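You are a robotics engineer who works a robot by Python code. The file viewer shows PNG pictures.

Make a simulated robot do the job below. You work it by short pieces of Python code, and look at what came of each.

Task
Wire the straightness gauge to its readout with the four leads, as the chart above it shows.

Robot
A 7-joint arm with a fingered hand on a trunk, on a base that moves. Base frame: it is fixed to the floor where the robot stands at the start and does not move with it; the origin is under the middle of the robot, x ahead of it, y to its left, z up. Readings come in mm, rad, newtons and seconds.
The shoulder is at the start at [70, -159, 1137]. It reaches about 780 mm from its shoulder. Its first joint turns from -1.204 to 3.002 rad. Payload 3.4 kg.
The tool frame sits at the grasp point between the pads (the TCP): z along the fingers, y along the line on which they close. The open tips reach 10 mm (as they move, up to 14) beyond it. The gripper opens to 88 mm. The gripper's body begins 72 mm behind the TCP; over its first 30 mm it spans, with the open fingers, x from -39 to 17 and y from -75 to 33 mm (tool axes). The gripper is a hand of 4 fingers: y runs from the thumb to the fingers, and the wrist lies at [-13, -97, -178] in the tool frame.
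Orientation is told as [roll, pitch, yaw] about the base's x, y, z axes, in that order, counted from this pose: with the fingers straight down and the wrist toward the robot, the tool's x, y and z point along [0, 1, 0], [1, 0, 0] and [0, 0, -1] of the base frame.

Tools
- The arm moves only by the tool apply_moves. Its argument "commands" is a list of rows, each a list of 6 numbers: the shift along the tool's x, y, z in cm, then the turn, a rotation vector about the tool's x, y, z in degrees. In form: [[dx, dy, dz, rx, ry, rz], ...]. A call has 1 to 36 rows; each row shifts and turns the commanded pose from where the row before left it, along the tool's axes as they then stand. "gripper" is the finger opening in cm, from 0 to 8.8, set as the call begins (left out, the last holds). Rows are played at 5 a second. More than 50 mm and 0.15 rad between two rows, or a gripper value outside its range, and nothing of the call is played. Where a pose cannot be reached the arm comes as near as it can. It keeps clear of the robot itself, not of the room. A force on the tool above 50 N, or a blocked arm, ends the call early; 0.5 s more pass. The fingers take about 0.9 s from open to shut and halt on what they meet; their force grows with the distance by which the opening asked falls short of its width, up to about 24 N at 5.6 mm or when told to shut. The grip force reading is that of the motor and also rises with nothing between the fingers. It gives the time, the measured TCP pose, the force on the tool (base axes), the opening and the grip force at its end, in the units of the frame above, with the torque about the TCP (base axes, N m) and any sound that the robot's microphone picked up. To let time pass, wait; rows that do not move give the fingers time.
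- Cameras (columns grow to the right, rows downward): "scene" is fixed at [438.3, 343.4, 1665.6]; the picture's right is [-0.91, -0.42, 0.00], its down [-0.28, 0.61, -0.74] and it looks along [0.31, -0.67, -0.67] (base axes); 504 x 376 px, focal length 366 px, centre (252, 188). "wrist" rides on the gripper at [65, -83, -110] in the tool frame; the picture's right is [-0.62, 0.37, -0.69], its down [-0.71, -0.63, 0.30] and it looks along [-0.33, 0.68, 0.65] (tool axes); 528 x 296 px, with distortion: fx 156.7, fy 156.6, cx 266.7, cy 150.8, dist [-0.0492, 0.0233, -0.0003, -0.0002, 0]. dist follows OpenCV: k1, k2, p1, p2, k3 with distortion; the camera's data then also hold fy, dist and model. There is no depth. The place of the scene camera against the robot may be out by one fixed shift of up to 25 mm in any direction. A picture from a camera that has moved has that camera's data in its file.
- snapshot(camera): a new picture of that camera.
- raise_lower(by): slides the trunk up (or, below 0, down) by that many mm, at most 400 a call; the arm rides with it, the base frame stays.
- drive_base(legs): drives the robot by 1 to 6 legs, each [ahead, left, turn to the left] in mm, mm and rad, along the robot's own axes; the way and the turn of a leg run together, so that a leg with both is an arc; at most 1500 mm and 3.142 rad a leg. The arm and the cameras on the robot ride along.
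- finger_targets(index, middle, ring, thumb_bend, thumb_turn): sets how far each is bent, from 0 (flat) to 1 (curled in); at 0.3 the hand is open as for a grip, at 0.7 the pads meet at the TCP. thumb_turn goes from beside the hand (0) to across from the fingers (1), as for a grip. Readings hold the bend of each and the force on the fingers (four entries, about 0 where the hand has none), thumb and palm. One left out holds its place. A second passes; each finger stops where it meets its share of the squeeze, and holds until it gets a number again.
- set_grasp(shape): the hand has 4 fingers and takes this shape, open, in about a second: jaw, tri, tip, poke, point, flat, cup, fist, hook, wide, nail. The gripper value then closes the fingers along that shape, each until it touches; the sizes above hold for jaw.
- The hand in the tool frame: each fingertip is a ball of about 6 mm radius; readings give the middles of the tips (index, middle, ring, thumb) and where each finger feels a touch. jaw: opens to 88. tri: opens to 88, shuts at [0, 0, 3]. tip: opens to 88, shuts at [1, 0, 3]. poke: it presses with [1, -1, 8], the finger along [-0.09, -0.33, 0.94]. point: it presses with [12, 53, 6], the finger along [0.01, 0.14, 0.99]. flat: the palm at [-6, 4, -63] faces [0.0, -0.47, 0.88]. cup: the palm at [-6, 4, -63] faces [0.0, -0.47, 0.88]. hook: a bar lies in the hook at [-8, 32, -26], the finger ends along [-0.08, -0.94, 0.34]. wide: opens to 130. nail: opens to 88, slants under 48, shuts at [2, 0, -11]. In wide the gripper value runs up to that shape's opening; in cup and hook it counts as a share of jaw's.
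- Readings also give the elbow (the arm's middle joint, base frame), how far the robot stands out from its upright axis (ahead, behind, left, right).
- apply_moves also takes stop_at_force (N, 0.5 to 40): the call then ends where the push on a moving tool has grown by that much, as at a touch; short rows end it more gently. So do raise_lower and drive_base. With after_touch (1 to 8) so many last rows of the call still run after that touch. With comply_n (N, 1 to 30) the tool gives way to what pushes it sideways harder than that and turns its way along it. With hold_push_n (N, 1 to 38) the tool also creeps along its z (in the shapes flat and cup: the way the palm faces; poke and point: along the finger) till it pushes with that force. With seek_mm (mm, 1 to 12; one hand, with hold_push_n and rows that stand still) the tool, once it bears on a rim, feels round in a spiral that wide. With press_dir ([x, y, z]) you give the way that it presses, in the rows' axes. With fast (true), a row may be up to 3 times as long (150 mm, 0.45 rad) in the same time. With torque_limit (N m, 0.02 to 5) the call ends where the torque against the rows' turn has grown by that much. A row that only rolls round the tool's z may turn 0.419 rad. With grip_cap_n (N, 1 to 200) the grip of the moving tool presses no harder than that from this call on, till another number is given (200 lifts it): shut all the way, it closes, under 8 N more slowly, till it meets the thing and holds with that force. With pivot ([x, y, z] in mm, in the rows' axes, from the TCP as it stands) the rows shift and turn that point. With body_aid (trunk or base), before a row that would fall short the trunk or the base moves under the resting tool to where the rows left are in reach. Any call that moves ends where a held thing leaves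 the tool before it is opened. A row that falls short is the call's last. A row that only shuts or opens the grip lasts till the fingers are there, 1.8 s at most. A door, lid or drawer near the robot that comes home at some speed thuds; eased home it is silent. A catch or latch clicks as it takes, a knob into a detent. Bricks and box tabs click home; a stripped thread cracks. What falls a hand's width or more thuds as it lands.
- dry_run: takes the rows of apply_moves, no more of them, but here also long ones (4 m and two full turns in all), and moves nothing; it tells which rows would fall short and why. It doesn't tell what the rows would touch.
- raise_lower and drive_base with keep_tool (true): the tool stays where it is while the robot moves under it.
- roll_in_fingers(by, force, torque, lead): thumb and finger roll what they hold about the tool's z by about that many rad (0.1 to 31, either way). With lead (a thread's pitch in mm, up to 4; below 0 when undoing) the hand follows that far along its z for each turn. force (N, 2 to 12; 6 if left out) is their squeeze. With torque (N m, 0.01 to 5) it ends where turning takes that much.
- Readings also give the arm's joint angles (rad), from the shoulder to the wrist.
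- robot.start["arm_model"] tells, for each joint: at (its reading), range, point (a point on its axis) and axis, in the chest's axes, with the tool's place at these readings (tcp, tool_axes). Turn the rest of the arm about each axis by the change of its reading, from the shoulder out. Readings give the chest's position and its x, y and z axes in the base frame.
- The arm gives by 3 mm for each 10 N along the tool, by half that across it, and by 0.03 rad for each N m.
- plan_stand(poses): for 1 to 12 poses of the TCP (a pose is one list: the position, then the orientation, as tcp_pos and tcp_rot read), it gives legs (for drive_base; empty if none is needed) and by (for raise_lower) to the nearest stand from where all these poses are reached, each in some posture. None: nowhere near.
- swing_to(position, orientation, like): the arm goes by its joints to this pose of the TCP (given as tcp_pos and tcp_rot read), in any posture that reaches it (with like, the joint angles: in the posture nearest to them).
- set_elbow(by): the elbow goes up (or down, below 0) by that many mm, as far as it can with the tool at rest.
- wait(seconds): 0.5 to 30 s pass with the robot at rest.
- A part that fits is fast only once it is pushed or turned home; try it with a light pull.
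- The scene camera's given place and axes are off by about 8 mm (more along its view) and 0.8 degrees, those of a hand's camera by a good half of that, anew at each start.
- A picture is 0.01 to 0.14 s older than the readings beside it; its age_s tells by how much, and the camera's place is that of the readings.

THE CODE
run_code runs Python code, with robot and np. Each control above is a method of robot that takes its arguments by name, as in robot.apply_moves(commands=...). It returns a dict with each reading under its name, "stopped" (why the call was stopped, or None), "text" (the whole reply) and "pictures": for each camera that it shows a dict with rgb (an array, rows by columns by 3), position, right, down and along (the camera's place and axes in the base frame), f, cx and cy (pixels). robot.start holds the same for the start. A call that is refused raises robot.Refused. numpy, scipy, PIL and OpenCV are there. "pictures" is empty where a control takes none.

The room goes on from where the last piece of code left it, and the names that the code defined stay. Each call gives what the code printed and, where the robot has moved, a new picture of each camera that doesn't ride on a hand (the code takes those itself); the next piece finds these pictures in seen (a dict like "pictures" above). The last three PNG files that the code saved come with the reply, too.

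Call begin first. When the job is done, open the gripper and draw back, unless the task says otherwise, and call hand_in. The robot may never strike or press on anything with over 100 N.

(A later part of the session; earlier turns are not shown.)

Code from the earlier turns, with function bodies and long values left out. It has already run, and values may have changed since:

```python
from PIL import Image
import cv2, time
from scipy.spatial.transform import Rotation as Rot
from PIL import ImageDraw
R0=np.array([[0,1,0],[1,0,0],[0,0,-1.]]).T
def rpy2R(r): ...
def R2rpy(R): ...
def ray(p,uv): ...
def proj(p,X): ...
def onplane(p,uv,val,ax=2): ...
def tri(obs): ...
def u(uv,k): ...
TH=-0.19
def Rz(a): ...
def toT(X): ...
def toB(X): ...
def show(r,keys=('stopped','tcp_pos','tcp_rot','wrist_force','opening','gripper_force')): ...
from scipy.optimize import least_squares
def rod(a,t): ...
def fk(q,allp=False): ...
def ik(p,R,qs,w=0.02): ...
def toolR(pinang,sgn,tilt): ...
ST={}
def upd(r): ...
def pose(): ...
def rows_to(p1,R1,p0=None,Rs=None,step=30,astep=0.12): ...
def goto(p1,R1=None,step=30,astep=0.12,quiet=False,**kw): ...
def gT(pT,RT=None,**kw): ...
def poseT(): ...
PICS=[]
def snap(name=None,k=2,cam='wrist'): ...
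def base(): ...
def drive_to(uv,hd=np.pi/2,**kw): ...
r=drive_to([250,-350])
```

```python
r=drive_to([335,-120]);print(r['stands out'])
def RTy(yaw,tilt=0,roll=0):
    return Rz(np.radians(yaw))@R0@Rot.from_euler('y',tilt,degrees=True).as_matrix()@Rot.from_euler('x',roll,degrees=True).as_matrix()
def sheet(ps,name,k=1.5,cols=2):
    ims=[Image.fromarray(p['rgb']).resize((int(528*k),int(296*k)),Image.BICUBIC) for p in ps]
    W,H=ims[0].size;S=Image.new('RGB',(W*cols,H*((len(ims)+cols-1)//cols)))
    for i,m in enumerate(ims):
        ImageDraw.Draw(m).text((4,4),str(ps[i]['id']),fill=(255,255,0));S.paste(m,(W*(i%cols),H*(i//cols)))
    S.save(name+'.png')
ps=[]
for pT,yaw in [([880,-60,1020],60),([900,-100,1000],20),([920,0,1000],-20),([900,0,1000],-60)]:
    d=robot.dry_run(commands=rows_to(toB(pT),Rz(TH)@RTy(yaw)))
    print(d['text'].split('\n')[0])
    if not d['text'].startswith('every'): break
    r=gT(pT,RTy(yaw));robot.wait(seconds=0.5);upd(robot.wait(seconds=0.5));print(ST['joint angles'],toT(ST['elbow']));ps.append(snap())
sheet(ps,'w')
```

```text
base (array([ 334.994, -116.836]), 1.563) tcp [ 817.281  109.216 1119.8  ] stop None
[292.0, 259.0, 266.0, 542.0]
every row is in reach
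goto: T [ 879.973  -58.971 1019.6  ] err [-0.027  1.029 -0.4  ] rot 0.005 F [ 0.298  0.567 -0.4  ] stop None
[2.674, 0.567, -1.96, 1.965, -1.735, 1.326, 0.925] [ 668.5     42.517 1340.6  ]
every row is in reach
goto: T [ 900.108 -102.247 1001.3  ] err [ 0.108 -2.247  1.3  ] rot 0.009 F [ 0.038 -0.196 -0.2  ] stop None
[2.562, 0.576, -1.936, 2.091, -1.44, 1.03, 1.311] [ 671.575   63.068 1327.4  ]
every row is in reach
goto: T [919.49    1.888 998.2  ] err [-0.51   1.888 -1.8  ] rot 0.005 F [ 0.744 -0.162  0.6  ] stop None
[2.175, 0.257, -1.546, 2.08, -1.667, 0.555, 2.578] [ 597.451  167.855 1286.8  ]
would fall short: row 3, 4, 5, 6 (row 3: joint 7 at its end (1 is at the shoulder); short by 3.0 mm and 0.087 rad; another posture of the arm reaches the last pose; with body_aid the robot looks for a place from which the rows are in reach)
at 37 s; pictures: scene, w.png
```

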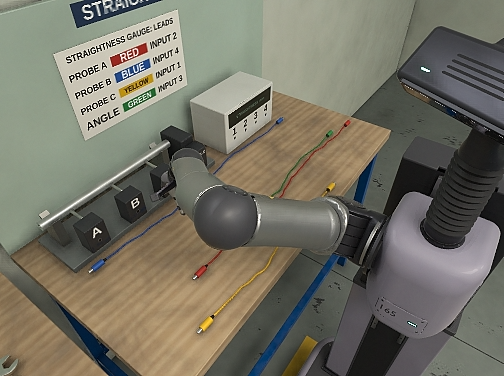

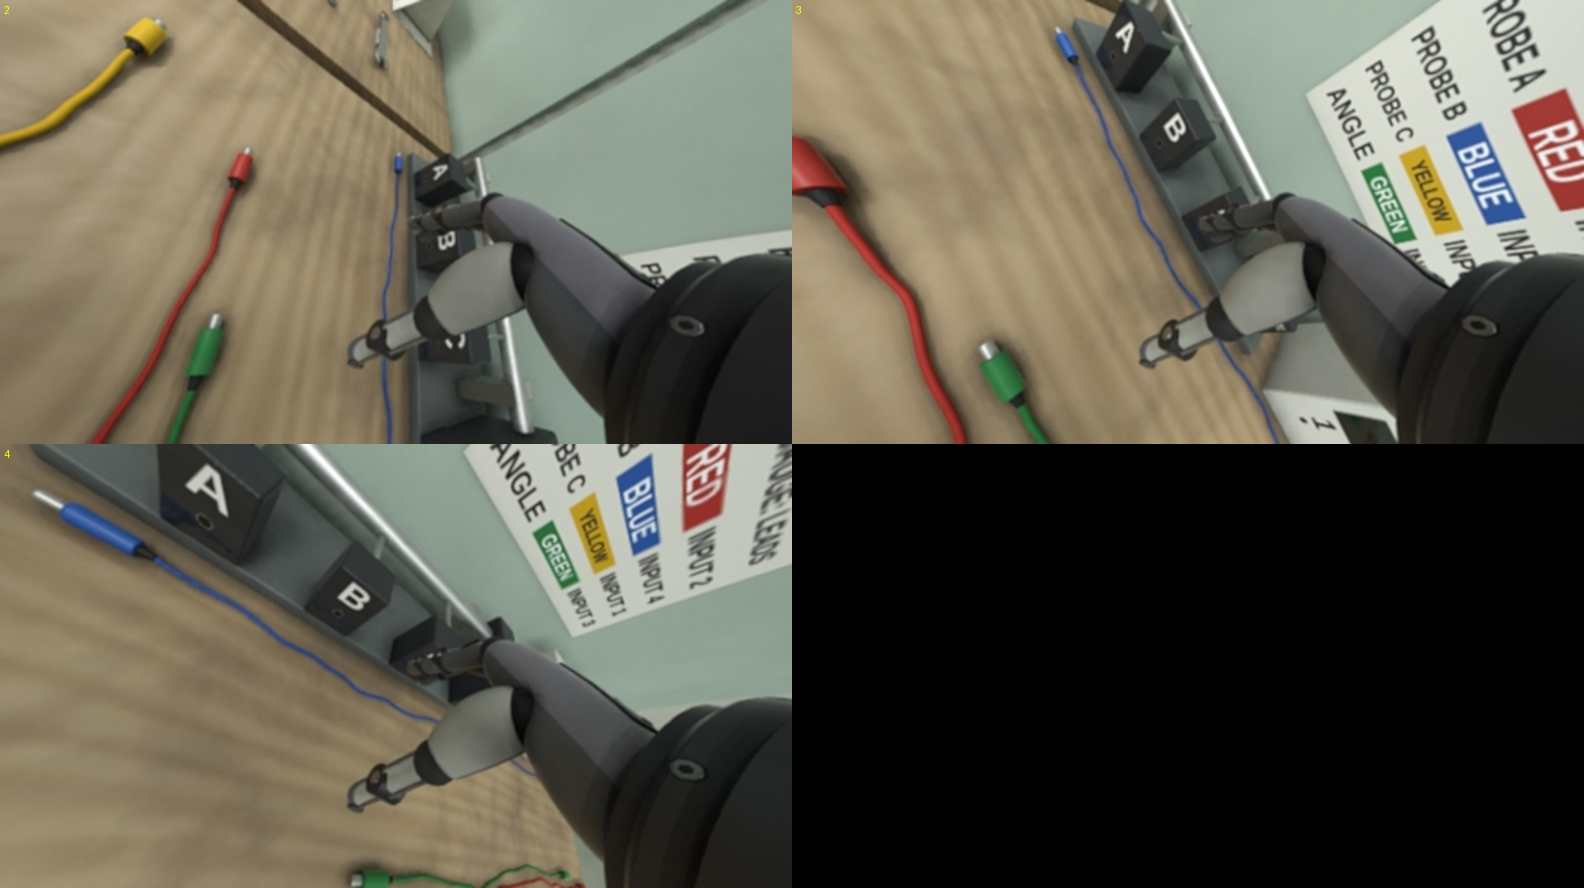

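```python
def chestT():
    return toT(ST['chest position']),Rz(TH).T@np.array(ST['chest axes']).T
def ikT(p,R,qs,c=None,H=None):
    if c is None: c,H=chestT()
    return ik(H.T@(np.array(p,float)-c),H.T@R,np.array(qs,float))
qa=np.array(ST['joint angles']);qb=qa.copy();qb[4]+=np.pi;qb[5]*=-1;qb[6]-=np.pi
H=Rz(np.pi/2)
for nm,qs in (('A',qa),('B',qb)):
  for tl in (0,20):
    for bv in (-200,0):
        c=np.array([335,bv,1137.]);q=qs.copy()
        print(nm,tl,bv)
        for s in np.linspace(0,1,4):
            p=np.array([850+200*s,0,870+35*s]);R=toolR(np.pi/2*(1-s),1,np.radians(tl))
            q,e=ikT(p,R,q,c,H);print('   L',q,round(e,1),H@fk(q,1)[2][3]+c)
for nm,qs in (('A',qa),):
  for tl in (20,):
    for bv in (-200,0):
        c=np.array([335,bv,1137.]);q=qs.copy()
        print(nm,tl,bv)
        for s in np.linspace(0,1,4):
            p=np.array([850+200*s,0,870+35*s]);R=toolR(-np.pi/2*(1-s),-1,np.radians(tl))
            q,e=ikT(p,R,q,c,H);print('   R',q,round(e,1),H@fk(q,1)[2][3]+c)
```

```text
A 0 -200
   L [ 1.904  0.151 -1.105  2.244 -0.734  0.623  1.806] 0.0 [ 559.447  131.931 1214.695]
   L [ 2.268  0.451 -1.01   1.887 -0.433 -0.158  1.603] 0.0 [ 635.554   64.802 1280.895]
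   L [ 2.112  0.645 -1.005  1.341 -0.078 -0.763  1.642] 0.0 [ 679.463   57.053 1232.335]
   L [ 1.444  1.076 -1.123  0.2    0.64  -1.621  1.889] 15.2 [ 750.554  -22.252 1111.741]
A 0 0
   L [ 2.108  0.81  -1.439  2.292 -0.743  1.052  1.183] 0.0 [ 714.161  219.978 1222.798]
   L [ 2.189  0.729 -1.42   2.054 -0.907  0.45   1.851] 0.0 [ 699.421  227.195 1244.22 ]
   L [ 2.391  0.851 -1.411  1.614  0.052 -0.363  1.206] 0.0 [ 720.824  184.754 1254.076]
   L [ 2.056  1.179 -1.286  0.804  0.193 -1.134  1.596] 0.0 [ 761.025  145.914 1168.831]
A 20 -200
   L [ 1.905  0.347 -1.111  2.296 -0.57   1.049  1.724] 0.0 [ 611.26   114.46  1209.188]
   L [ 2.164  0.412 -1.073  2.082 -0.397  0.364  1.832] 0.0 [ 626.995   81.812 1264.116]
   L [ 2.083  0.492 -1.057  1.666  0.036 -0.28   1.817] 0.0 [ 646.102   81.531 1240.604]
   L [ 1.71   0.734 -1.134  0.897  0.367 -1.068  2.055] 0.0 [ 698.61    60.326 1152.262]
A 20 0
   L [ 2.171  1.042 -1.549  2.18  -0.886  1.407  1.343] 0.0 [ 747.933  166.48  1203.156]
   L [ 2.105  0.857 -1.443  2.122 -0.694  0.927  1.841] 0.0 [ 721.94   211.11  1217.124]
   L [ 2.45   0.822 -1.46   1.854 -0.586  0.137  2.024] 0.0 [ 716.153  180.699 1266.413]
   L [ 2.186  0.962 -1.327  1.293  0.067 -0.59   1.885] 0.0 [ 737.324  186.107 1211.376]
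B 0 -200
   L [ 1.686  0.053 -1.187  2.244  2.335 -0.784 -1.081] 0.0 [ 533.319  147.407 1158.764]
   L [ 1.798  0.223 -1.2    1.888  1.412 -0.463  0.096] 0.0 [ 579.869  132.467 1187.605]
   L [ 1.594  0.453 -1.335  1.341  0.915 -0.955  1.084] 0.0 [ 639.519  109.509 1136.548]
   L [ 1.389  1.067 -1.347  0.2    0.911 -1.64   1.87 ] 15.2 [ 750.541  -22.229 1111.706]
B 0 0
   L [ 1.998  0.799 -1.391  2.292  2.407 -1.103 -1.897] 0.0 [ 712.013  231.457 1205.711]
   L [ 1.902  0.689 -1.357  2.055  2.163 -0.624 -1.047] 0.0 [ 691.439  259.405 1196.472]
   L [ 1.568  0.736 -1.361  1.614  1.347 -0.75   0.388] 0.0 [ 700.656  258.557 1131.294]
   L [ 1.303  1.094 -1.357  0.804  1.05  -1.314  1.331] 0.0 [ 753.484  168.359 1104.734]
B 20 -200
   L [ 1.899  0.345 -1.111  2.296  2.573 -1.052 -1.412] 0.0 [ 610.616  115.191 1207.747]
   L [ 1.706  0.205 -1.198  2.082  2.329 -0.649 -0.511] 0.0 [ 575.178  137.43  1163.629]
   L [ 2.409  0.667 -0.952  1.666  2.126  0.438 -0.527] 0.0 [ 683.269   19.706 1279.355]
   L [ 2.372  1.128 -0.482  0.898  2.08   1.25  -0.551] 0.0 [ 750.456  -36.738 1197.694]
B 20 0
   L [ 2.248  1.042 -1.597  2.18   2.239 -1.378 -1.823] 0.0 [ 747.951  160.283 1211.376]
   L [ 2.103  0.857 -1.441  2.122  2.448 -0.928 -1.3  ] 0.0 [ 721.945  211.347 1216.689]
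   L [ 2.009  0.772 -1.365  1.854  2.026 -0.379 -0.331] 0.0 [ 707.211  236.281 1209.343]
   L [ 2.676  1.022 -1.385  1.294  2.497  0.665 -0.827] 0.0 [ 745.176  129.613 1244.555]
A 20 -200
   R [ 2.034  0.142 -0.968  2.115 -1.135  0.076  1.99 ] 0.0 [ 554.962  121.993 1245.427]
   R [ 1.816  0.252 -1.191  2.033 -0.789  0.676  1.293] 0.0 [ 587.382  129.022 1191.637]
   R [ 1.834  0.576 -1.29   1.738 -0.92   1.062  0.909] 0.0 [ 667.499   84.148 1187.189]
   R [ 1.95   0.992 -1.32   1.13  -1.27   1.273  0.751] 0.0 [ 741.303   -6.653 1179.435]
A 20 0
   R [ 1.546  0.462 -1.189  2.328 -0.625  0.907  1.453] 0.0 [ 640.652  308.253 1121.203]
   R [ 1.628  0.759 -1.296  2.093 -0.689  1.235  0.962] 0.0 [ 704.48   254.315 1140.653]
   R [ 1.935  1.07  -1.501  1.666 -0.996  1.385  0.629] 0.0 [ 751.032  173.016 1175.082]
   R [ 1.975  1.443 -1.607  0.908 -1.164  1.586  0.623] 0.0 [ 773.157   76.348 1141.772]
at 37 s; pictures: none, as the robot has not moved
```

```python
def settle(s=0.5): return upd(robot.wait(seconds=s))
def dry(pT,RT):
    d=robot.dry_run(commands=rows_to(toB(pT),Rz(TH)@RT)[:36]);t=d['text'].split('\n')[0]
    return t.startswith('every'),t
def swT(pT,RT,like=None):
    q,e=ikT(pT,RT,ST['joint angles'] if like is None else like)
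    r=upd(robot.swing_to(position=[float(x) for x in toB(pT)],orientation=[float(x) for x in R2rpy(Rz(TH)@RT)],like=[float(x) for x in q]))
    print('swing',poseT()[0],'q',r['joint angles'],'want',q,round(e,1),r['stopped']);return r
ps=[]
swT([900,0,1020],toolR(np.radians(45),1,np.radians(20)),[2.2,0.7,-1.4,2.0,-0.6,0.3,1.9]);settle();ps.append(snap())
for pT,R in [([900,60,960],toolR(np.radians(10),1,np.radians(25))),([930,130,960],toolR(np.radians(40),1,np.radians(25))),([950,0,950],toolR(np.radians(60),1,np.radians(30))),([950,-130,950],toolR(np.radians(60),1,np.radians(30))),([950,-260,960],toolR(np.radians(60),1,np.radians(30)))]:
    ok,t=dry(pT,R);print(t)
    if not ok: break
    r=gT(pT,R);settle();print(ST['joint angles'],toT(ST['elbow']));ps.append(snap())
sheet(ps,'w')
```

```text
swing [ 901.667   -0.216 1019.7  ] q [2.241, 0.129, -1.552, 2.262, -1.531, 0.445, 2.951] want [ 2.261  0.128 -1.55   2.258 -1.552  0.431  2.956] 0.0 None
would fall short: row 1, 2, 3 (row 1: joint 7 at its end (1 is at the shoulder); short by 10.0 mm and 0.07 rad; another posture of the arm reaches the last pose; with body_aid the robot looks for a place from which the rows are in reach)
at 39 s; pictures: scene, w.png
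```

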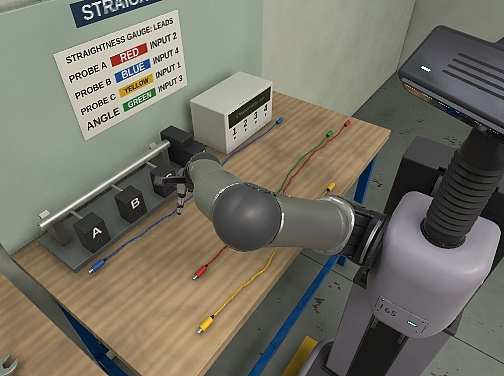

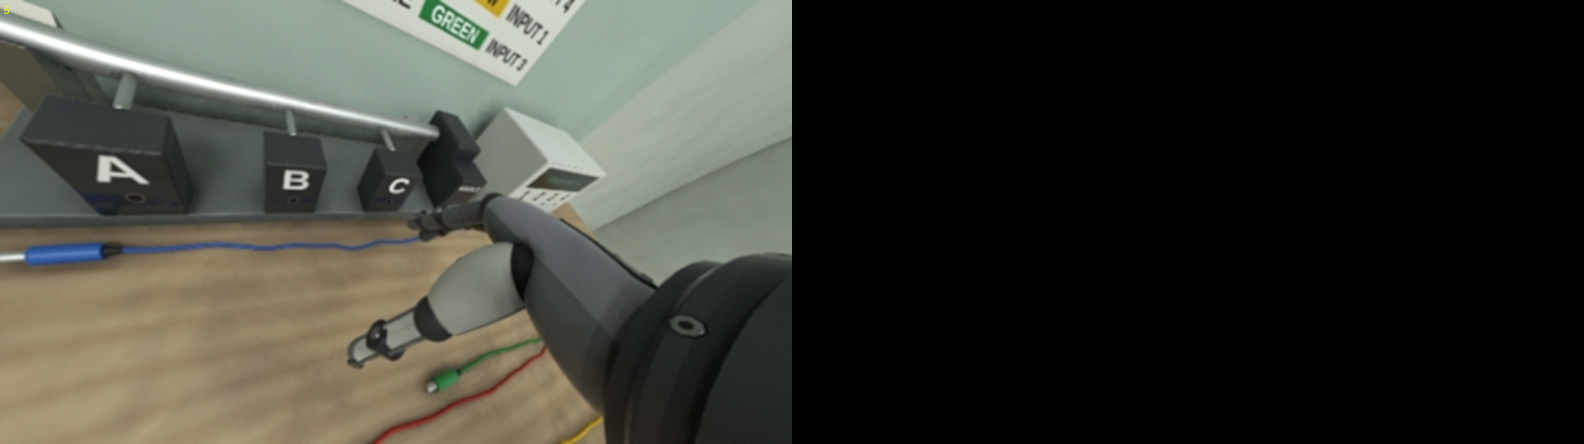

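```python
def flip(q):
    q=np.array(q,float);q[4]+=np.pi if q[4]<0 else -np.pi;q[5]*=-1;q[6]+=np.pi if q[6]<0 else -np.pi;return q
gT([870,30,1080],poseT()[1])
swT([870,30,1080],toolR(np.radians(40),1,np.radians(20)),flip(ST['joint angles']))
for pT,R in [([900,60,970],toolR(np.radians(10),1,np.radians(25))),([930,130,960],toolR(np.radians(40),1,np.radians(25))),([950,0,950],toolR(np.radians(60),1,np.radians(30))),([950,-130,950],toolR(np.radians(60),1,np.radians(30))),([950,-260,960],toolR(np.radians(60),1,np.radians(30)))]:
    ok,t=dry(pT,R);print(t)
    if not ok: break
    r=gT(pT,R);settle();print(ST['joint angles'],toT(ST['elbow']));ps.append(snap())
sheet(ps,'w')
```

```text
goto: T [ 896.213    7.493 1031.   ] err [ 26.213 -22.507 -49.   ] rot 0.011 F [ 0.004  0.51  -0.5  ] stop None
swing [ 869.344   31.246 1079.2  ] q [1.923, -0.073, -1.801, 2.255, 1.316, -0.834, 0.272] want [ 1.854 -0.049 -1.841  2.25   1.369 -0.906  0.246] 0.0 None
every row is in reach
goto: T [901.005  61.469 971.5  ] err [1.005 1.469 1.5  ] rot 0.005 F [ 0.442 -1.239  0.6  ] stop None
[1.534, -0.019, -1.6, 2.004, 1.196, -0.942, 1.257] [ 517.507  233.539 1117.1  ]
every row is in reach
goto: T [929.143 126.962 958.7  ] err [-0.857 -3.038 -1.3  ] rot 0.007 F [0.14  0.332 0.9  ] stop None
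[1.676, -0.005, -1.454, 1.981, 1.557, -0.665, 0.602] [ 519.902  231.148 1159.4  ]
every row is in reach
goto: T [950.393   1.11  950.3  ] err [0.393 1.11  0.3  ] rot 0.002 F [ 0.313 -0.042 -0.2  ] stop None
[1.621, 0.438, -1.442, 2.145, 2.407, -1.114, -0.565] [ 638.393  193.244 1145.3  ]
every row is in reach
goto: T [ 949.911 -130.346  948.   ] err [-0.089 -0.346 -2.   ] rot 0.003 F [ 0.468 -0.317  0.5  ] stop None
[1.627, 0.871, -1.491, 2.061, 2.416, -1.381, -0.798] [ 729.093  112.928 1136.3  ]
every row is in reach
goto: T [ 951.692 -260.859  962.5  ] err [ 1.692 -0.859  2.5  ] rot 0.003 F [-0.684  0.378  0.9  ] stop None
[1.642, 1.325, -1.567, 1.763, 2.377, -1.527, -0.867] [ 771.702   -7.492 1131.6  ]
at 54 s; pictures: scene, w.png
```

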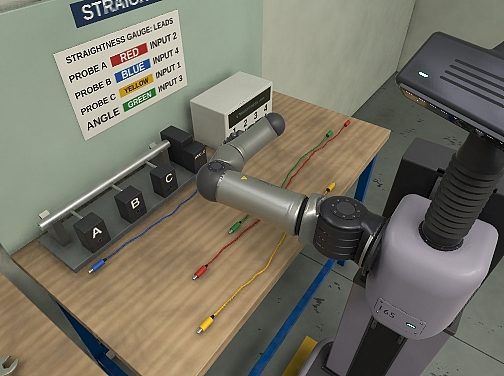

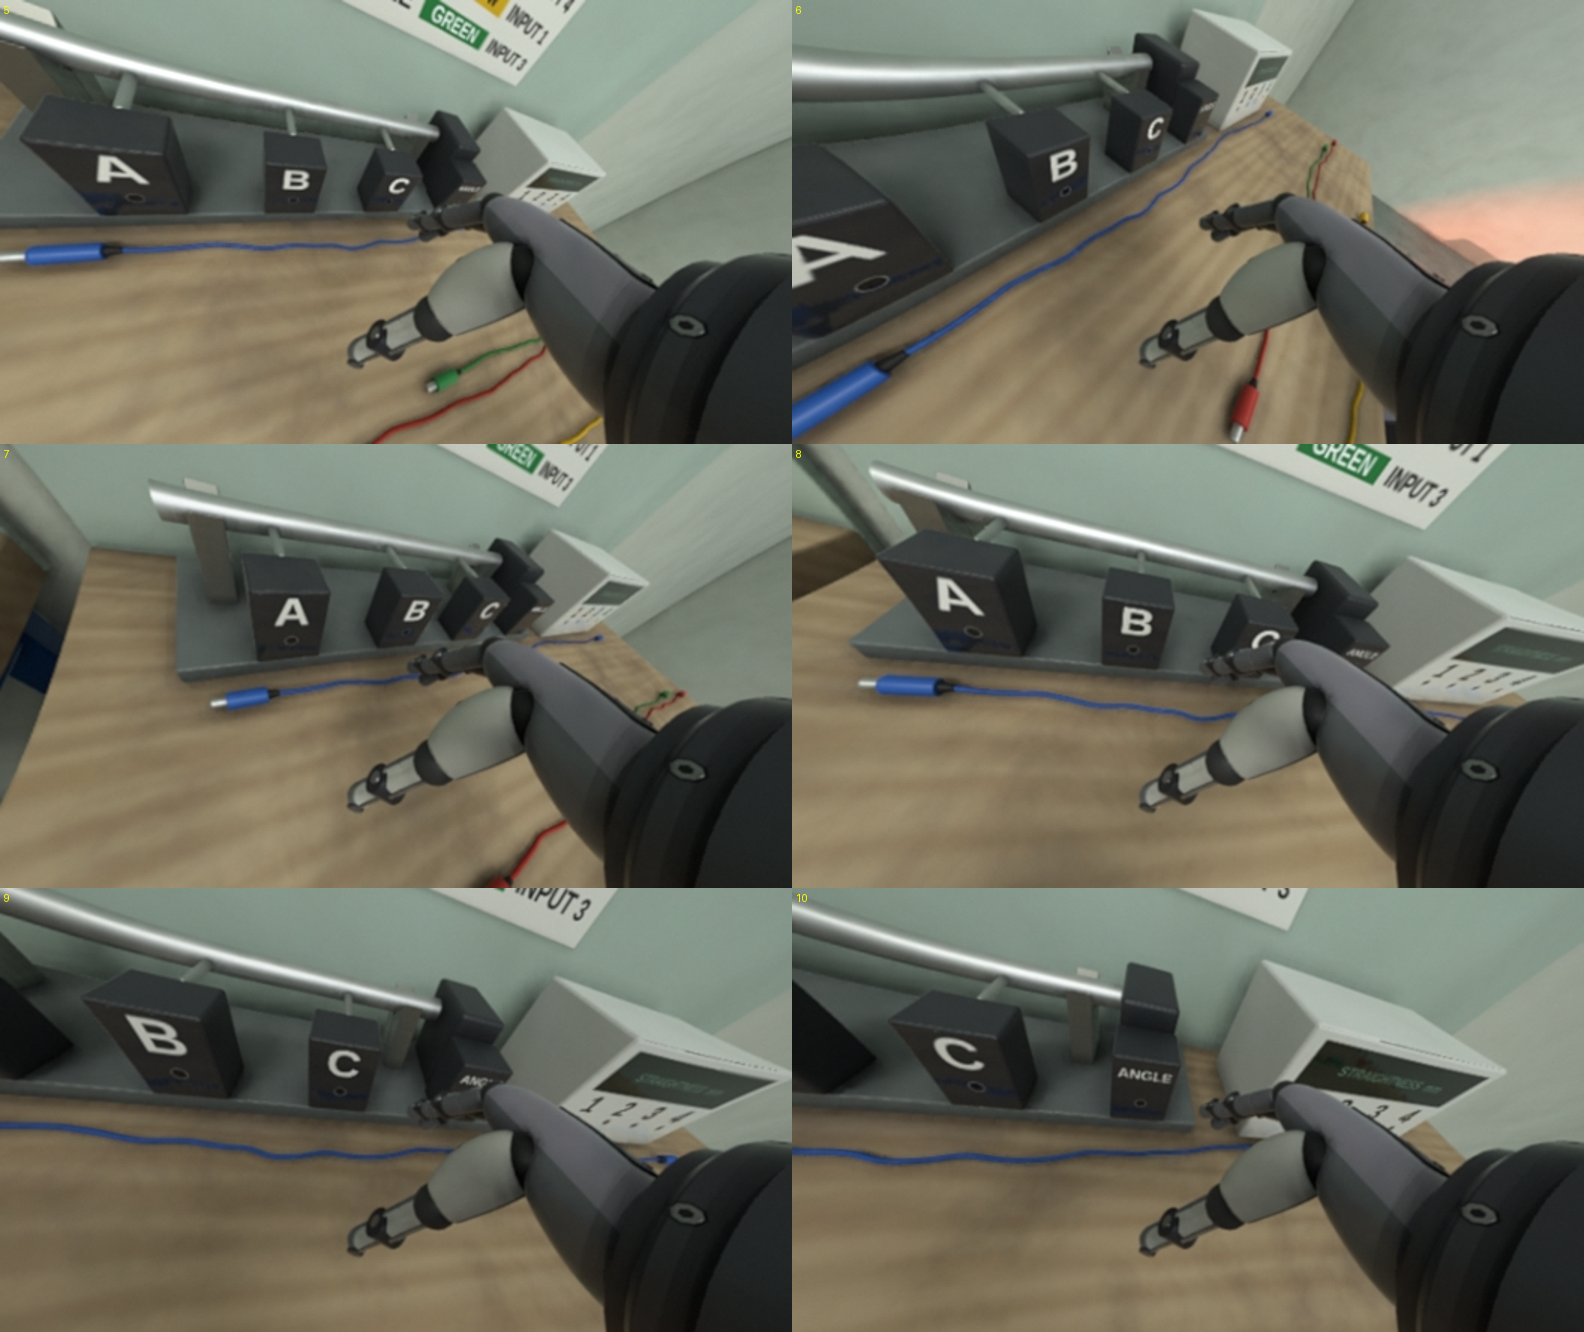

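```python
def sh(i,x,y):  # sheet coords -> pixel
    return u((x%792,y%444),1.5)
LM={
'A':{3:(1115,61),4:(205,521),5:(136,198),6:(872,283),7:(291,640),8:(973,632)},
'B':{3:(1159,143),4:(336,613),5:(293,200),6:(1066,190),7:(407,630),8:(1133,650),9:(179,1073)},
'C':{5:(390,200),9:(339,1091),10:(976,1086)},
'btip':{3:(1058,29),4:(35,494),7:(211,704),8:(859,684)},
'bfront':{4:(64,510),5:(26,256),7:(226,701),8:(877,685)},
'brear':{2:(398,172),3:(1072,57),4:(137,546),5:(104,252),6:(884,373),7:(269,695),8:(938,687)},
'gtip':{2:(217,316),3:(987,345),5:(430,389)},
'chartBR':{4:(573,636),5:(516,85),7:(559,506),8:(1425,529),9:(575,947),10:(1288,930)},
}
for k,o in LM.items():
    X,res=tri([(PICS[i],sh(i,*xy)) for i,xy in o.items()]);print(k,toT(X),np.array(res).ravel())
```

```text
A [1049.273  162.648  902.   ] [-3.7 -2.2 -1.1  0.8  1.  -1.9  4.8 -4.6 -2.  -1.6  3.2  0.6]
B [1043.921   30.672  907.901] [-2.8  0.2  0.4  0.4  0.5 -1.4  0.6 -1.7 -1.1 -0.2  0.7 -0.3 -1.1 -0.1]
C [1040.642  -99.144  910.49 ] [-0.  -0.1  0.1  0.4 -0.1 -0.3]
btip [1015.993  230.025  867.098] [-3.8 -1.6  0.8 -0.3  0.5 -2.9  4.6 -1. ]
bfront [1011.166  219.272  871.064] [-3.8 -0.8  1.  -0.4  0.3 -0.9  0.8  0.3]
brear [1014.91   187.066  868.182] [ -2.6  -2.1  -2.8  -0.7  -0.8   1.6   0.5  -2.7   4.6 -10.6  -1.1  -2.9   1.2  -0.6]
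gtip [808.73  -84.695 879.691] [-4.3 -0.7 -3.3 -1.4  0.6 -4.8]
chartBR [1238.581 -406.641 1058.794] [-1.3  0.8 -0.1 -0.4  0.3 -0.6  0.5  0.1 -0.3  0.2  0.5 -1.2]
at 54 s; pictures: none, as the robot has not moved
```

```python
def camR(p): return np.stack([p['right'],p['down'],p['along']],1)
# nominal camera in tool frame
cs=[(p['tR'].T@(p['position']-p['tp']),p['tR'].T@camR(p)) for p in PICS[2:]]
print(np.array([c[0] for c in cs]))
CT=np.mean([c[0] for c in cs],0);CR=Rot.from_matrix([c[1] for c in cs]).mean().as_matrix()
CAL=np.zeros(6)
def cal(p,c=None):
    if c is None:c=CAL
    q=dict(p);R=camR(p);q['position']=p['position']+R@(CR.T@c[:3])
    R=R@Rot.from_rotvec(c[3:6]).as_matrix();q['right'],q['down'],q['along']=R.T
    if len(c)>6: q['f']=p['f']*(1+c[6]);q['fy']=p['fy']*(1+c[6])
    return q
def ba(OBS,c0=None,fs=0.7,prior=(4,4,4,.01,.01,.01)):
    names=list(OBS);c0=CAL if c0 is None else c0;n=len(prior)
    c0=np.r_[c0,np.zeros(n)][:n]
    X0=np.array([tri([(cal(PICS[i],c0),xy) for i,xy in OBS[k].items()])[0] for k in names])
    ids=sorted({i for k in names for i in OBS[k]})
    byi={i:([j for j,k in enumerate(names) if i in OBS[k]],np.array([OBS[k][i] for k in names if i in OBS[k]])) for i in ids}
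    def f(x):
        X=x[n:].reshape(-1,3)
        return np.concatenate([(proj(cal(PICS[i],x[:n]),X[js])-uv).ravel() for i,(js,uv) in byi.items()]+[0.3*x[:n]/np.array(prior)])
    s=least_squares(f,np.r_[c0,X0.ravel()],loss='soft_l1',f_scale=fs,x_scale=np.r_[np.array(prior)/4,np.ones(X0.size)])
    X=s.x[n:].reshape(-1,3)
    cov=np.linalg.pinv(s.jac.T@s.jac)*np.mean(s.fun**2)
    print('cal',s.x[:n],'sd',np.sqrt(np.diag(cov))[:n],'rms',np.sqrt(np.mean(s.fun**2)))
    return s.x[:n],dict(zip(names,X))
OBS={k:{i:sh(i,*xy) for i,xy in o.items()} for k,o in LM.items()}
c,X=ba(OBS)
for k in X: print(k,toT(X[k]),{i:np.round(proj(cal(PICS[i],c),X[k])-xy,1) for i,xy in OBS[k].items()})
```

```text
[[  65.276  -82.923 -110.211]
 [  65.495  -83.742 -111.388]
 [  64.588  -83.383 -109.91 ]
 [  63.815  -83.537 -109.596]
 [  65.196  -82.235 -111.667]
 [  64.114  -82.917 -111.054]
 [  65.965  -82.759 -110.869]
 [  64.882  -82.189 -110.918]
 [  64.846  -84.339 -110.033]]
cal [ 1.528  0.439  1.917  0.015 -0.011  0.004] sd [1.816 1.584 1.988 0.005 0.004 0.004] rms 0.7448185205437228
A [1046.816  166.077  909.826] {3: array([-0.8, -2.9]), 4: array([ 0.1, -0.1]), 5: array([-0.4, -0.4]), 6: array([0.4, 0. ]), 7: array([-0.8, -0.6]), 8: array([1. , 0.7])}
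B [1047.012   35.499  909.916] {3: array([0.4, 0.4]), 4: array([ 2. , -0.1]), 5: array([ 0.5, -0.4]), 6: array([-0.3,  0.8]), 7: array([-0.7,  0.7]), 8: array([ 0.6, -0.1]), 9: array([-0.9,  0.2])}
C [1044.929  -93.82   912.142] {5: array([0.2, 0.6]), 9: array([-0.3,  0.1]), 10: array([ 0.2, -0.4])}
btip [1013.972  233.373  873.535] {3: array([-1. , -1.1]), 4: array([ 0.5, -0.6]), 7: array([-0.2,  0. ]), 8: array([0.2, 0.8])}
bfront [1012.5    222.298  876.374] {4: array([ 0.5, -1.1]), 5: array([-0.3,  0.8]), 7: array([0.2, 0.1]), 8: array([0.2, 0.3])}
brear [1014.267  190.865  872.45 ] {2: array([ 0.7, -1.3]), 3: array([0.1, 0.3]), 4: array([0.3, 2.2]), 5: array([-0.7,  0.2]), 6: array([-0.1, -2.6]), 7: array([-0.9, -0.3]), 8: array([-0.3,  1.3])}
gtip [809.817 -81.721 871.705] {2: array([-0. ,  0.8]), 3: array([-0.6, -0.7]), 5: array([ 0.2, -0.3])}
chartBR [1247.955 -404.833 1059.06 ] {4: array([1.1, 0.2]), 5: array([-0.1, -0. ]), 7: array([-0.1, -0.1]), 8: array([ 0.2, -0.2]), 9: array([-1. ,  0.5]), 10: array([ 0.1, -0.1])}
at 54 s; pictures: none, as the robot has not moved
```

```python
CAL=c.copy()
def rect(p,X0,e1,e2,w,h,res=0.25,c=None):
    """X0 table-frame centre, e1 (right), e2 (down) in table frame"""
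    q=cal(p,c) if 'dist' in p else p
    a=np.arange(-w/2,w/2+1e-6,res);b=np.arange(-h/2,h/2+1e-6,res);A,B=np.meshgrid(a,b)
    P=np.array(X0,float)+A[...,None]*np.array(e1,float)+B[...,None]*np.array(e2,float)
    uv=proj(q,toB(P.reshape(-1,3))).reshape(A.shape+(2,)).astype(np.float32)
    return cv2.remap(p['rgb'],uv[...,0],uv[...,1],cv2.INTER_CUBIC)
EF=([0,-1,0],[0,0,-1])   # face view
ET=([0,-1,0],[-1,0,0])   # top view (u up, v left)
def mosaic(ims,name,cols=4,labels=None,cross=True,gam=1.0):
    H=max(m.shape[0] for m in ims);W=max(m.shape[1] for m in ims);n=len(ims);cols=min(cols,n)
    S=Image.new('RGB',((W+4)*cols,(H+4)*((n+cols-1)//cols)))
    for i,m in enumerate(ims):
        m=(255*(m/255.)**gam).astype(np.uint8)
        im=Image.fromarray(m);d=ImageDraw.Draw(im);h,w=m.shape[:2];cx,cy=(w-1)/2,(h-1)/2
        if cross:
            for s in (-1,1): d.line([cx+s*25,cy,cx+s*45,cy],fill=(255,0,255));d.line([cx,cy+s*25,cx,cy+s*45],fill=(255,0,255))
            d.point([cx,cy],fill=(255,0,255))
        if labels is not None: d.text((3,3),str(labels[i]),fill=(255,255,0))
        S.paste(im,((W+4)*(i%cols),(H+4)*(i//cols)))
    S.save(name+'.png')
ims=[];lb=[]
for k in 'ABC':
    for i in LM[k]:
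        ims.append(rect(PICS[i],toT(X[k]),*EF,60,70));lb.append(k+str(i))
mosaic(ims,'m',6,lb,gam=0.6)
```

```text
at 54 s; pictures: m.png
```

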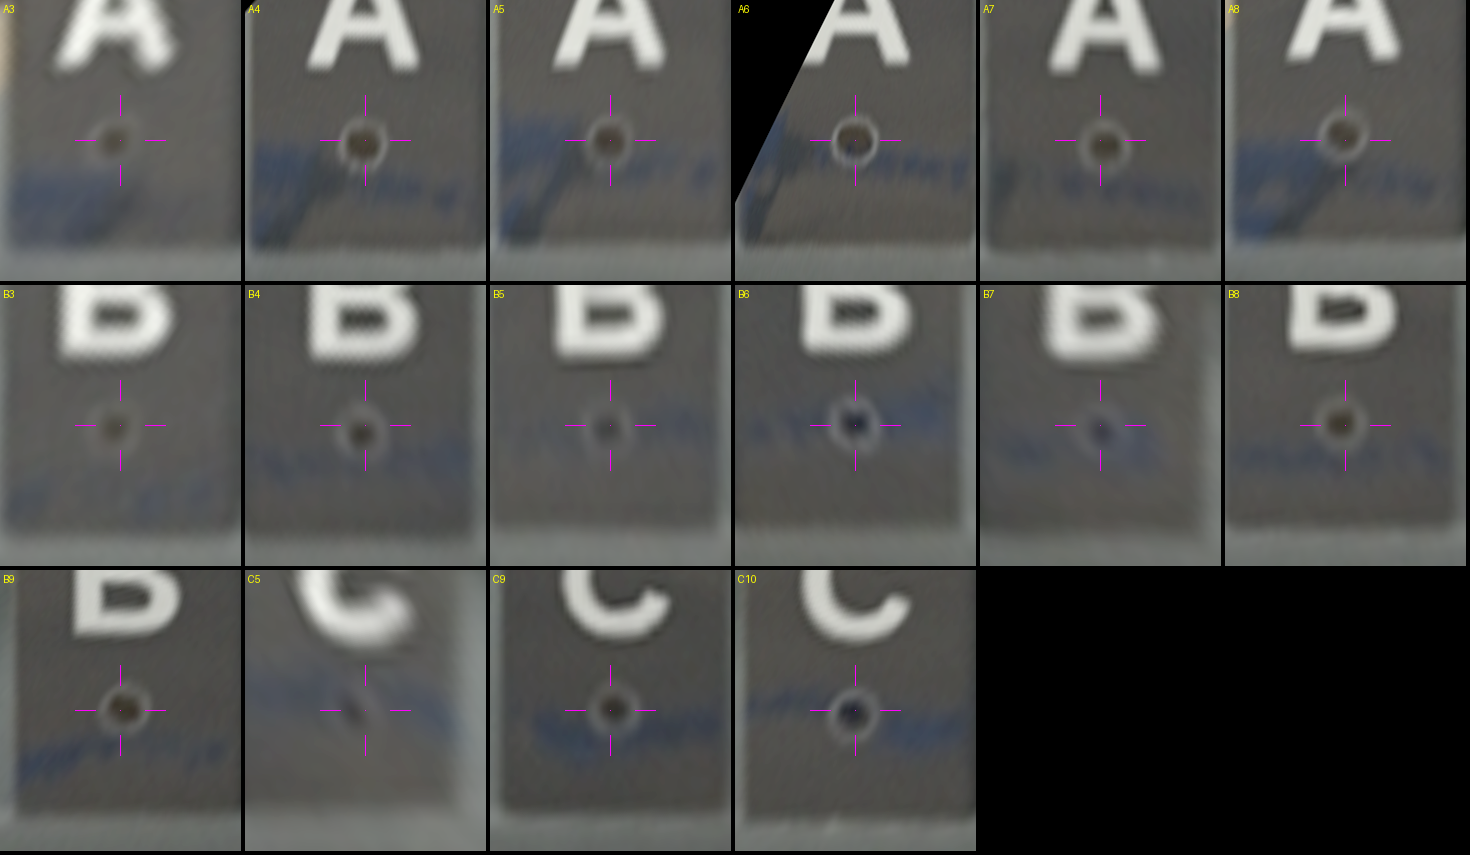

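```python
def grid(m,X0,e1,e2,res,stepmm=10):
    im=Image.fromarray(m);d=ImageDraw.Draw(im);h,w=m.shape[:2];cx,cy=(w-1)/2,(h-1)/2
    a1=int(np.argmax(np.abs(e1)));a2=int(np.argmax(np.abs(e2)))
    for val in np.arange(np.ceil((X0[a1]-w*res/2)/stepmm)*stepmm,X0[a1]+w*res/2,stepmm):
        x=cx+(val-X0[a1])/e1[a1]/res;d.line([x,0,x,6],fill=(255,255,0));d.text((x-10,h-12),'%d'%val,fill=(255,255,0))
        for v2 in np.arange(np.ceil((X0[a2]-h*res/2)/stepmm)*stepmm,X0[a2]+h*res/2,stepmm):
            y=cy+(v2-X0[a2])/e2[a2]/res;d.line([x-2,y,x+2,y],fill=(255,0,255));d.line([x,y-2,x,y+2],fill=(255,0,255))
    for v2 in np.arange(np.ceil((X0[a2]-h*res/2)/stepmm)*stepmm,X0[a2]+h*res/2,stepmm):
        y=cy+(v2-X0[a2])/e2[a2]/res;d.text((1,y-5),'%d'%v2,fill=(255,255,0))
    return np.array(im)
def views(ids,X0,E,w,h,res=0.25,name='m',cols=3,gam=1.0,stepmm=10):
    mosaic([grid(rect(PICS[i],X0,*E,w,h,res),X0,*E,res,stepmm) for i in ids],name,cols,['     #%d'%i for i in ids],cross=False,gam=gam)
views([3,4,5,6,7,8],[1020,200,873],ET,120,90)
```

```text
at 54 s; pictures: m.png
```

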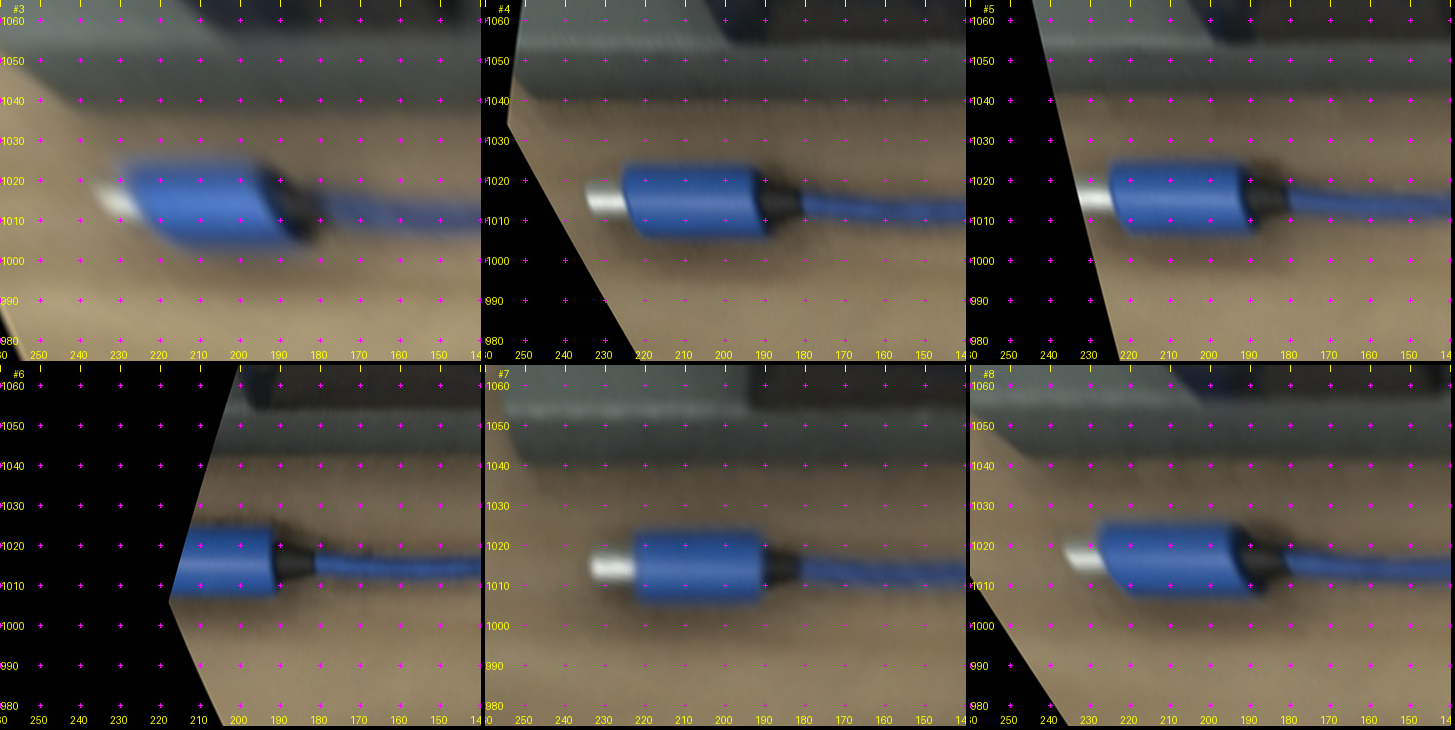

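```python
def toolcam(c=None):
    p=dict(PICS[2]);p['position']=CT.copy();p['right'],p['down'],p['along']=CR.T
    return cal(p,c)
tc=toolcam()
for n,xy in dict(tip=(530,340),dip=(543,316),pip=(575,290),pipo=(575,281),mcp=(655,272),mcpo=(655,257)).items(): print(n,onplane(tc,u(xy,2),8,0))
r=gT([900,100,940],toolR(np.pi/2,1,0),gripper=2.8);print(r['fingertips'],r['joint angles'])
p=snap('w',3)
r=gT([900,100,890],toolR(np.pi/2,1,0),stop_at_force=3)
r=gT([900,100,865],toolR(np.pi/2,1,0),step=1.5,stop_at_force=3);print(r['text'])
r=settle();print(poseT()[0],r['wrist_force'],r['fingertips'])
gT([900,100,920],toolR(np.pi/2,1,0))
```

```text
tip [ 8.     9.69  -1.787]
dip [ 8.    27.564 -1.75 ]
pip [  8.     40.702 -18.71 ]
pipo [  8.     51.246 -14.832]
mcp [  8.     25.968 -64.876]
mcpo [  8.     38.3   -63.513]
goto: T [897.723 100.247 937.6  ] err [-2.277  0.247 -2.4  ] rot 0.007 F [ 0.612  0.525 -0.2  ] stop None
[[7.1, 19.5, 3.3], [-6.9, 19.9, 3.3], [-20.3, -6.0, -46.5], [-0.2, -21.1, 1.9]] [1.499, 0.066, -1.52, 2.101, 2.066, -1.051, -0.717]
goto: T [899.479  99.057 890.9  ] err [-0.521 -0.943  0.9  ] rot 0.009 F [-0.491 -0.094  0.7  ] stop None
goto: T [898.712 101.456 870.5  ] err [-1.288  1.456  5.5  ] rot 0.004 F [-0.23   0.669  0.3  ] stop stopped in row 18: the force on the tool changed by as much as was asked; the commanded pose now lies on the row's line, as far along as the tool got
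t: 63.4
tcp_pos: [901.7, -70.1, 870.5]
tcp_rot: [0.002, 0.001, -0.193]
wrist_force: [-0.1, 0.7, 0.3]
moment: [-0.02, -0.01, 0.02]
opening: 28.3
gripper_force: 0.0
shape: tri
bend: [0.57, 0.57, 0.95, 0.57, 1.0]
finger forces: [0.2, 0.0, 0.0, 0.0, 0.2, 0.1]
fingertips: [[7.1, 19.5, 3.3], [-6.9, 19.9, 3.3], [-20.3, -6.0, -46.5], [-0.2, -21.1, 1.9]]
joint angles: [1.398, 0.072, -1.351, 2.042, 2.236, -0.949, -0.731]
elbow: [573.7, 118.5, 1086.4]
joints allow a turn about the tool's z of: [3.142, -2.618]
trunk travel left (down, up): [-763.0, 77.0]
robot x, y, heading: [307.0, -177.9, 1.373]
stands out: [411.0, 259.0, 266.0, 615.0]
chest position: [309.2, -177.4, 1139.9]
chest axes: [[0.1926, 0.9813, -0.0004], [-0.9813, 0.1926, 0.0014], [0.0015, 0.0001, 1.0]]
stopped in row 18: the force on the tool changed by as much as was asked; the commanded pose now lies on the row's line, as far along as the tool got
[898.712 101.456 870.5  ] [0.3, 0.1, -0.4] [[7.1, 19.5, 3.3], [-6.9, 19.9, 3.3], [-20.3, -6.0, -46.5], [-0.2, -21.1, 1.9]]
goto: T [898.248  99.635 919.9  ] err [-1.752 -0.365 -0.1  ] rot 0.004 F [-0.865 -0.268  0.   ] stop None
at 65 s; pictures: scene, w.png
```

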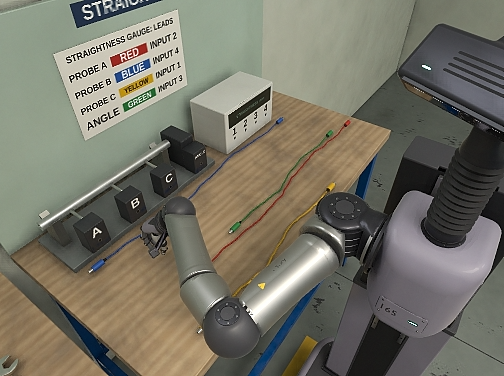

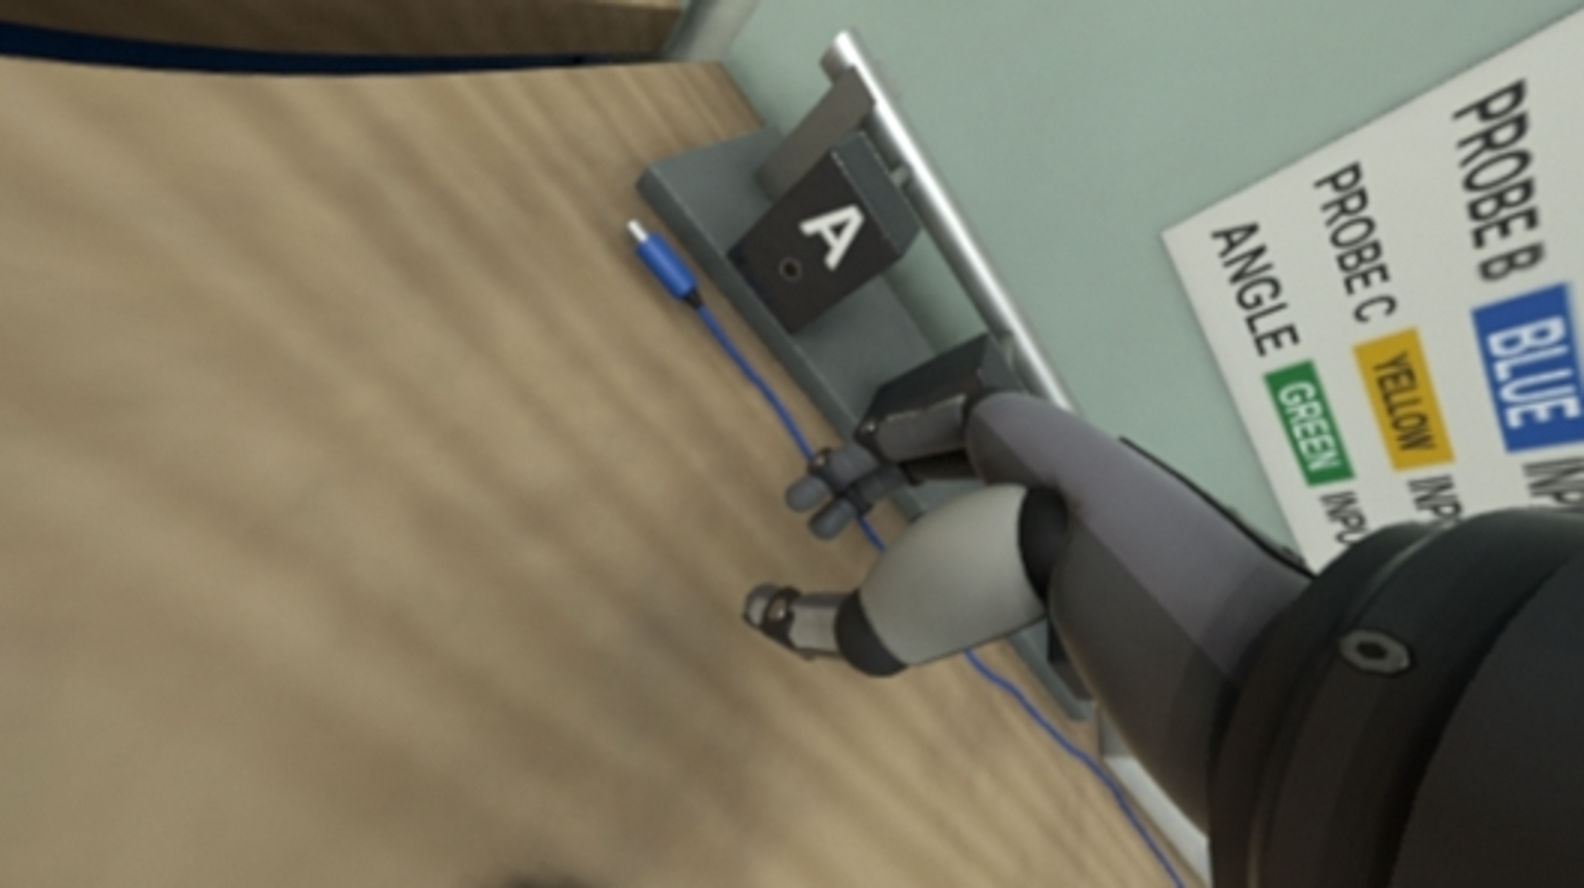

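```python
def crop(p,x0,y0,w,h,k=8,marks=(),circ=(),gam=1.0):
    M=np.array([[k,0,-x0*k+(k-1)/2],[0,k,-y0*k+(k-1)/2]],float)
    m=cv2.warpAffine(p['rgb'],M,(w*k,h*k),flags=cv2.INTER_CUBIC)
    m=(255*(m/255.)**gam).astype(np.uint8)
    im=Image.fromarray(m);d=ImageDraw.Draw(im)
    T=lambda a:(M@np.r_[a,1])
    for xx in range(int(np.ceil(x0/10))*10,x0+w,10): d.text((T([xx,0])[0]-8,8),str(xx),fill=(255,255,0));d.line([T([xx,0])[0],0,T([xx,0])[0],7],fill=(255,255,0))
    for yy in range(int(np.ceil(y0/10))*10,y0+h,10): d.text((9,T([0,yy])[1]-5),str(yy),fill=(255,255,0));d.line([0,T([0,yy])[1],7,T([0,yy])[1]],fill=(255,255,0))
    for a in marks:
        x,y=T(a);d.line([x-4,y,x+4,y],fill=(255,0,255));d.line([x,y-4,x,y+4],fill=(255,0,255))
    for pts in circ: d.line([tuple(T(a)) for a in pts],fill=(255,0,255))
    return np.array(im)
def ballsil(q,C,r=6):
    v=np.array(C)-q['position'];v/=np.linalg.norm(v);a=np.cross(v,[0,0,1.]);a/=np.linalg.norm(a);b=np.cross(v,a)
    return proj(q,[np.array(C)+r*(np.cos(t)*a+np.sin(t)*b) for t in np.linspace(0,2*np.pi,30)])
ft=np.array(ST['fingertips'])
p=PICS[-1]
ims=[crop(p,235,135,70,85,10,circ=[ballsil(toolcam(cc),ft[i]) for i in (0,1,3)]) for cc in (np.zeros(6),CAL)]
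mosaic(ims,'m',2,cross=False)
```

```text
at 65 s; pictures: m.png
```

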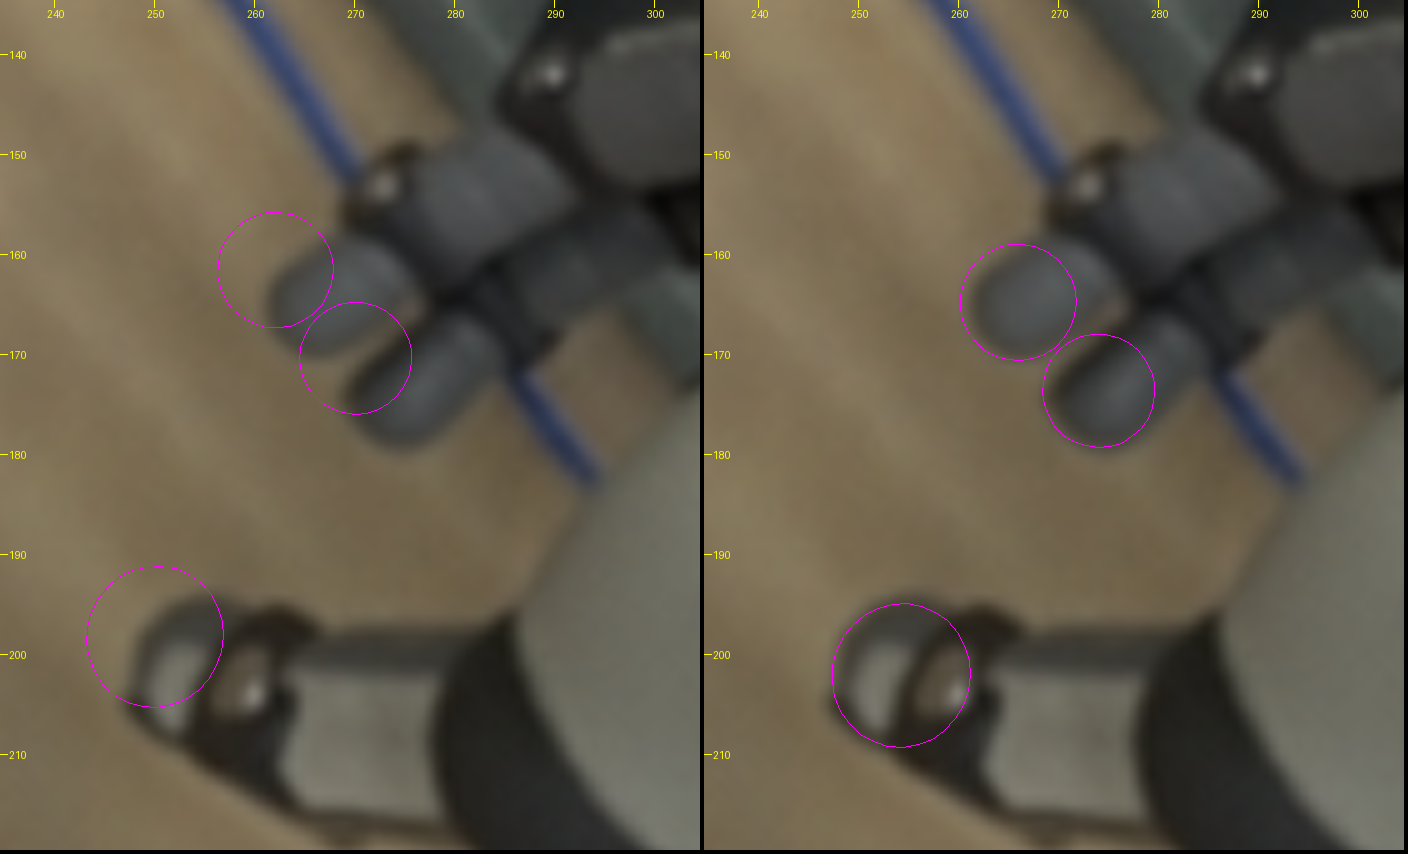

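```python
gT([900,150,960],toolR(np.pi/2,1,0))
r=upd(robot.set_grasp(shape='point'));print(r['bend'],r['fingertips'])
r=upd(robot.finger_targets(index=0.2,middle=0.2));print(r['bend'],r['fingertips'])
p=snap('w',2)
```

```text
goto: T [901.729 151.425 959.5  ] err [ 1.729  1.425 -0.5  ] rot 0.009 F [0.472 0.193 0.7  ] stop None
[0.26, 0.98, 0.95, 1.0, 0.58] [[12.1, 55.7, -0.9], [-8.1, -6.8, -45.5], [-22.0, -9.1, -46.5], [16.1, 27.6, -22.8]]
[0.2, 0.77, 0.99, 0.99, 0.87] [[6.1, 61.1, -3.5], [-8.1, 6.9, -18.1], [-20.9, -8.3, -51.2], [14.5, 26.8, -23.2]]
at 69 s; pictures: scene, w.png
```

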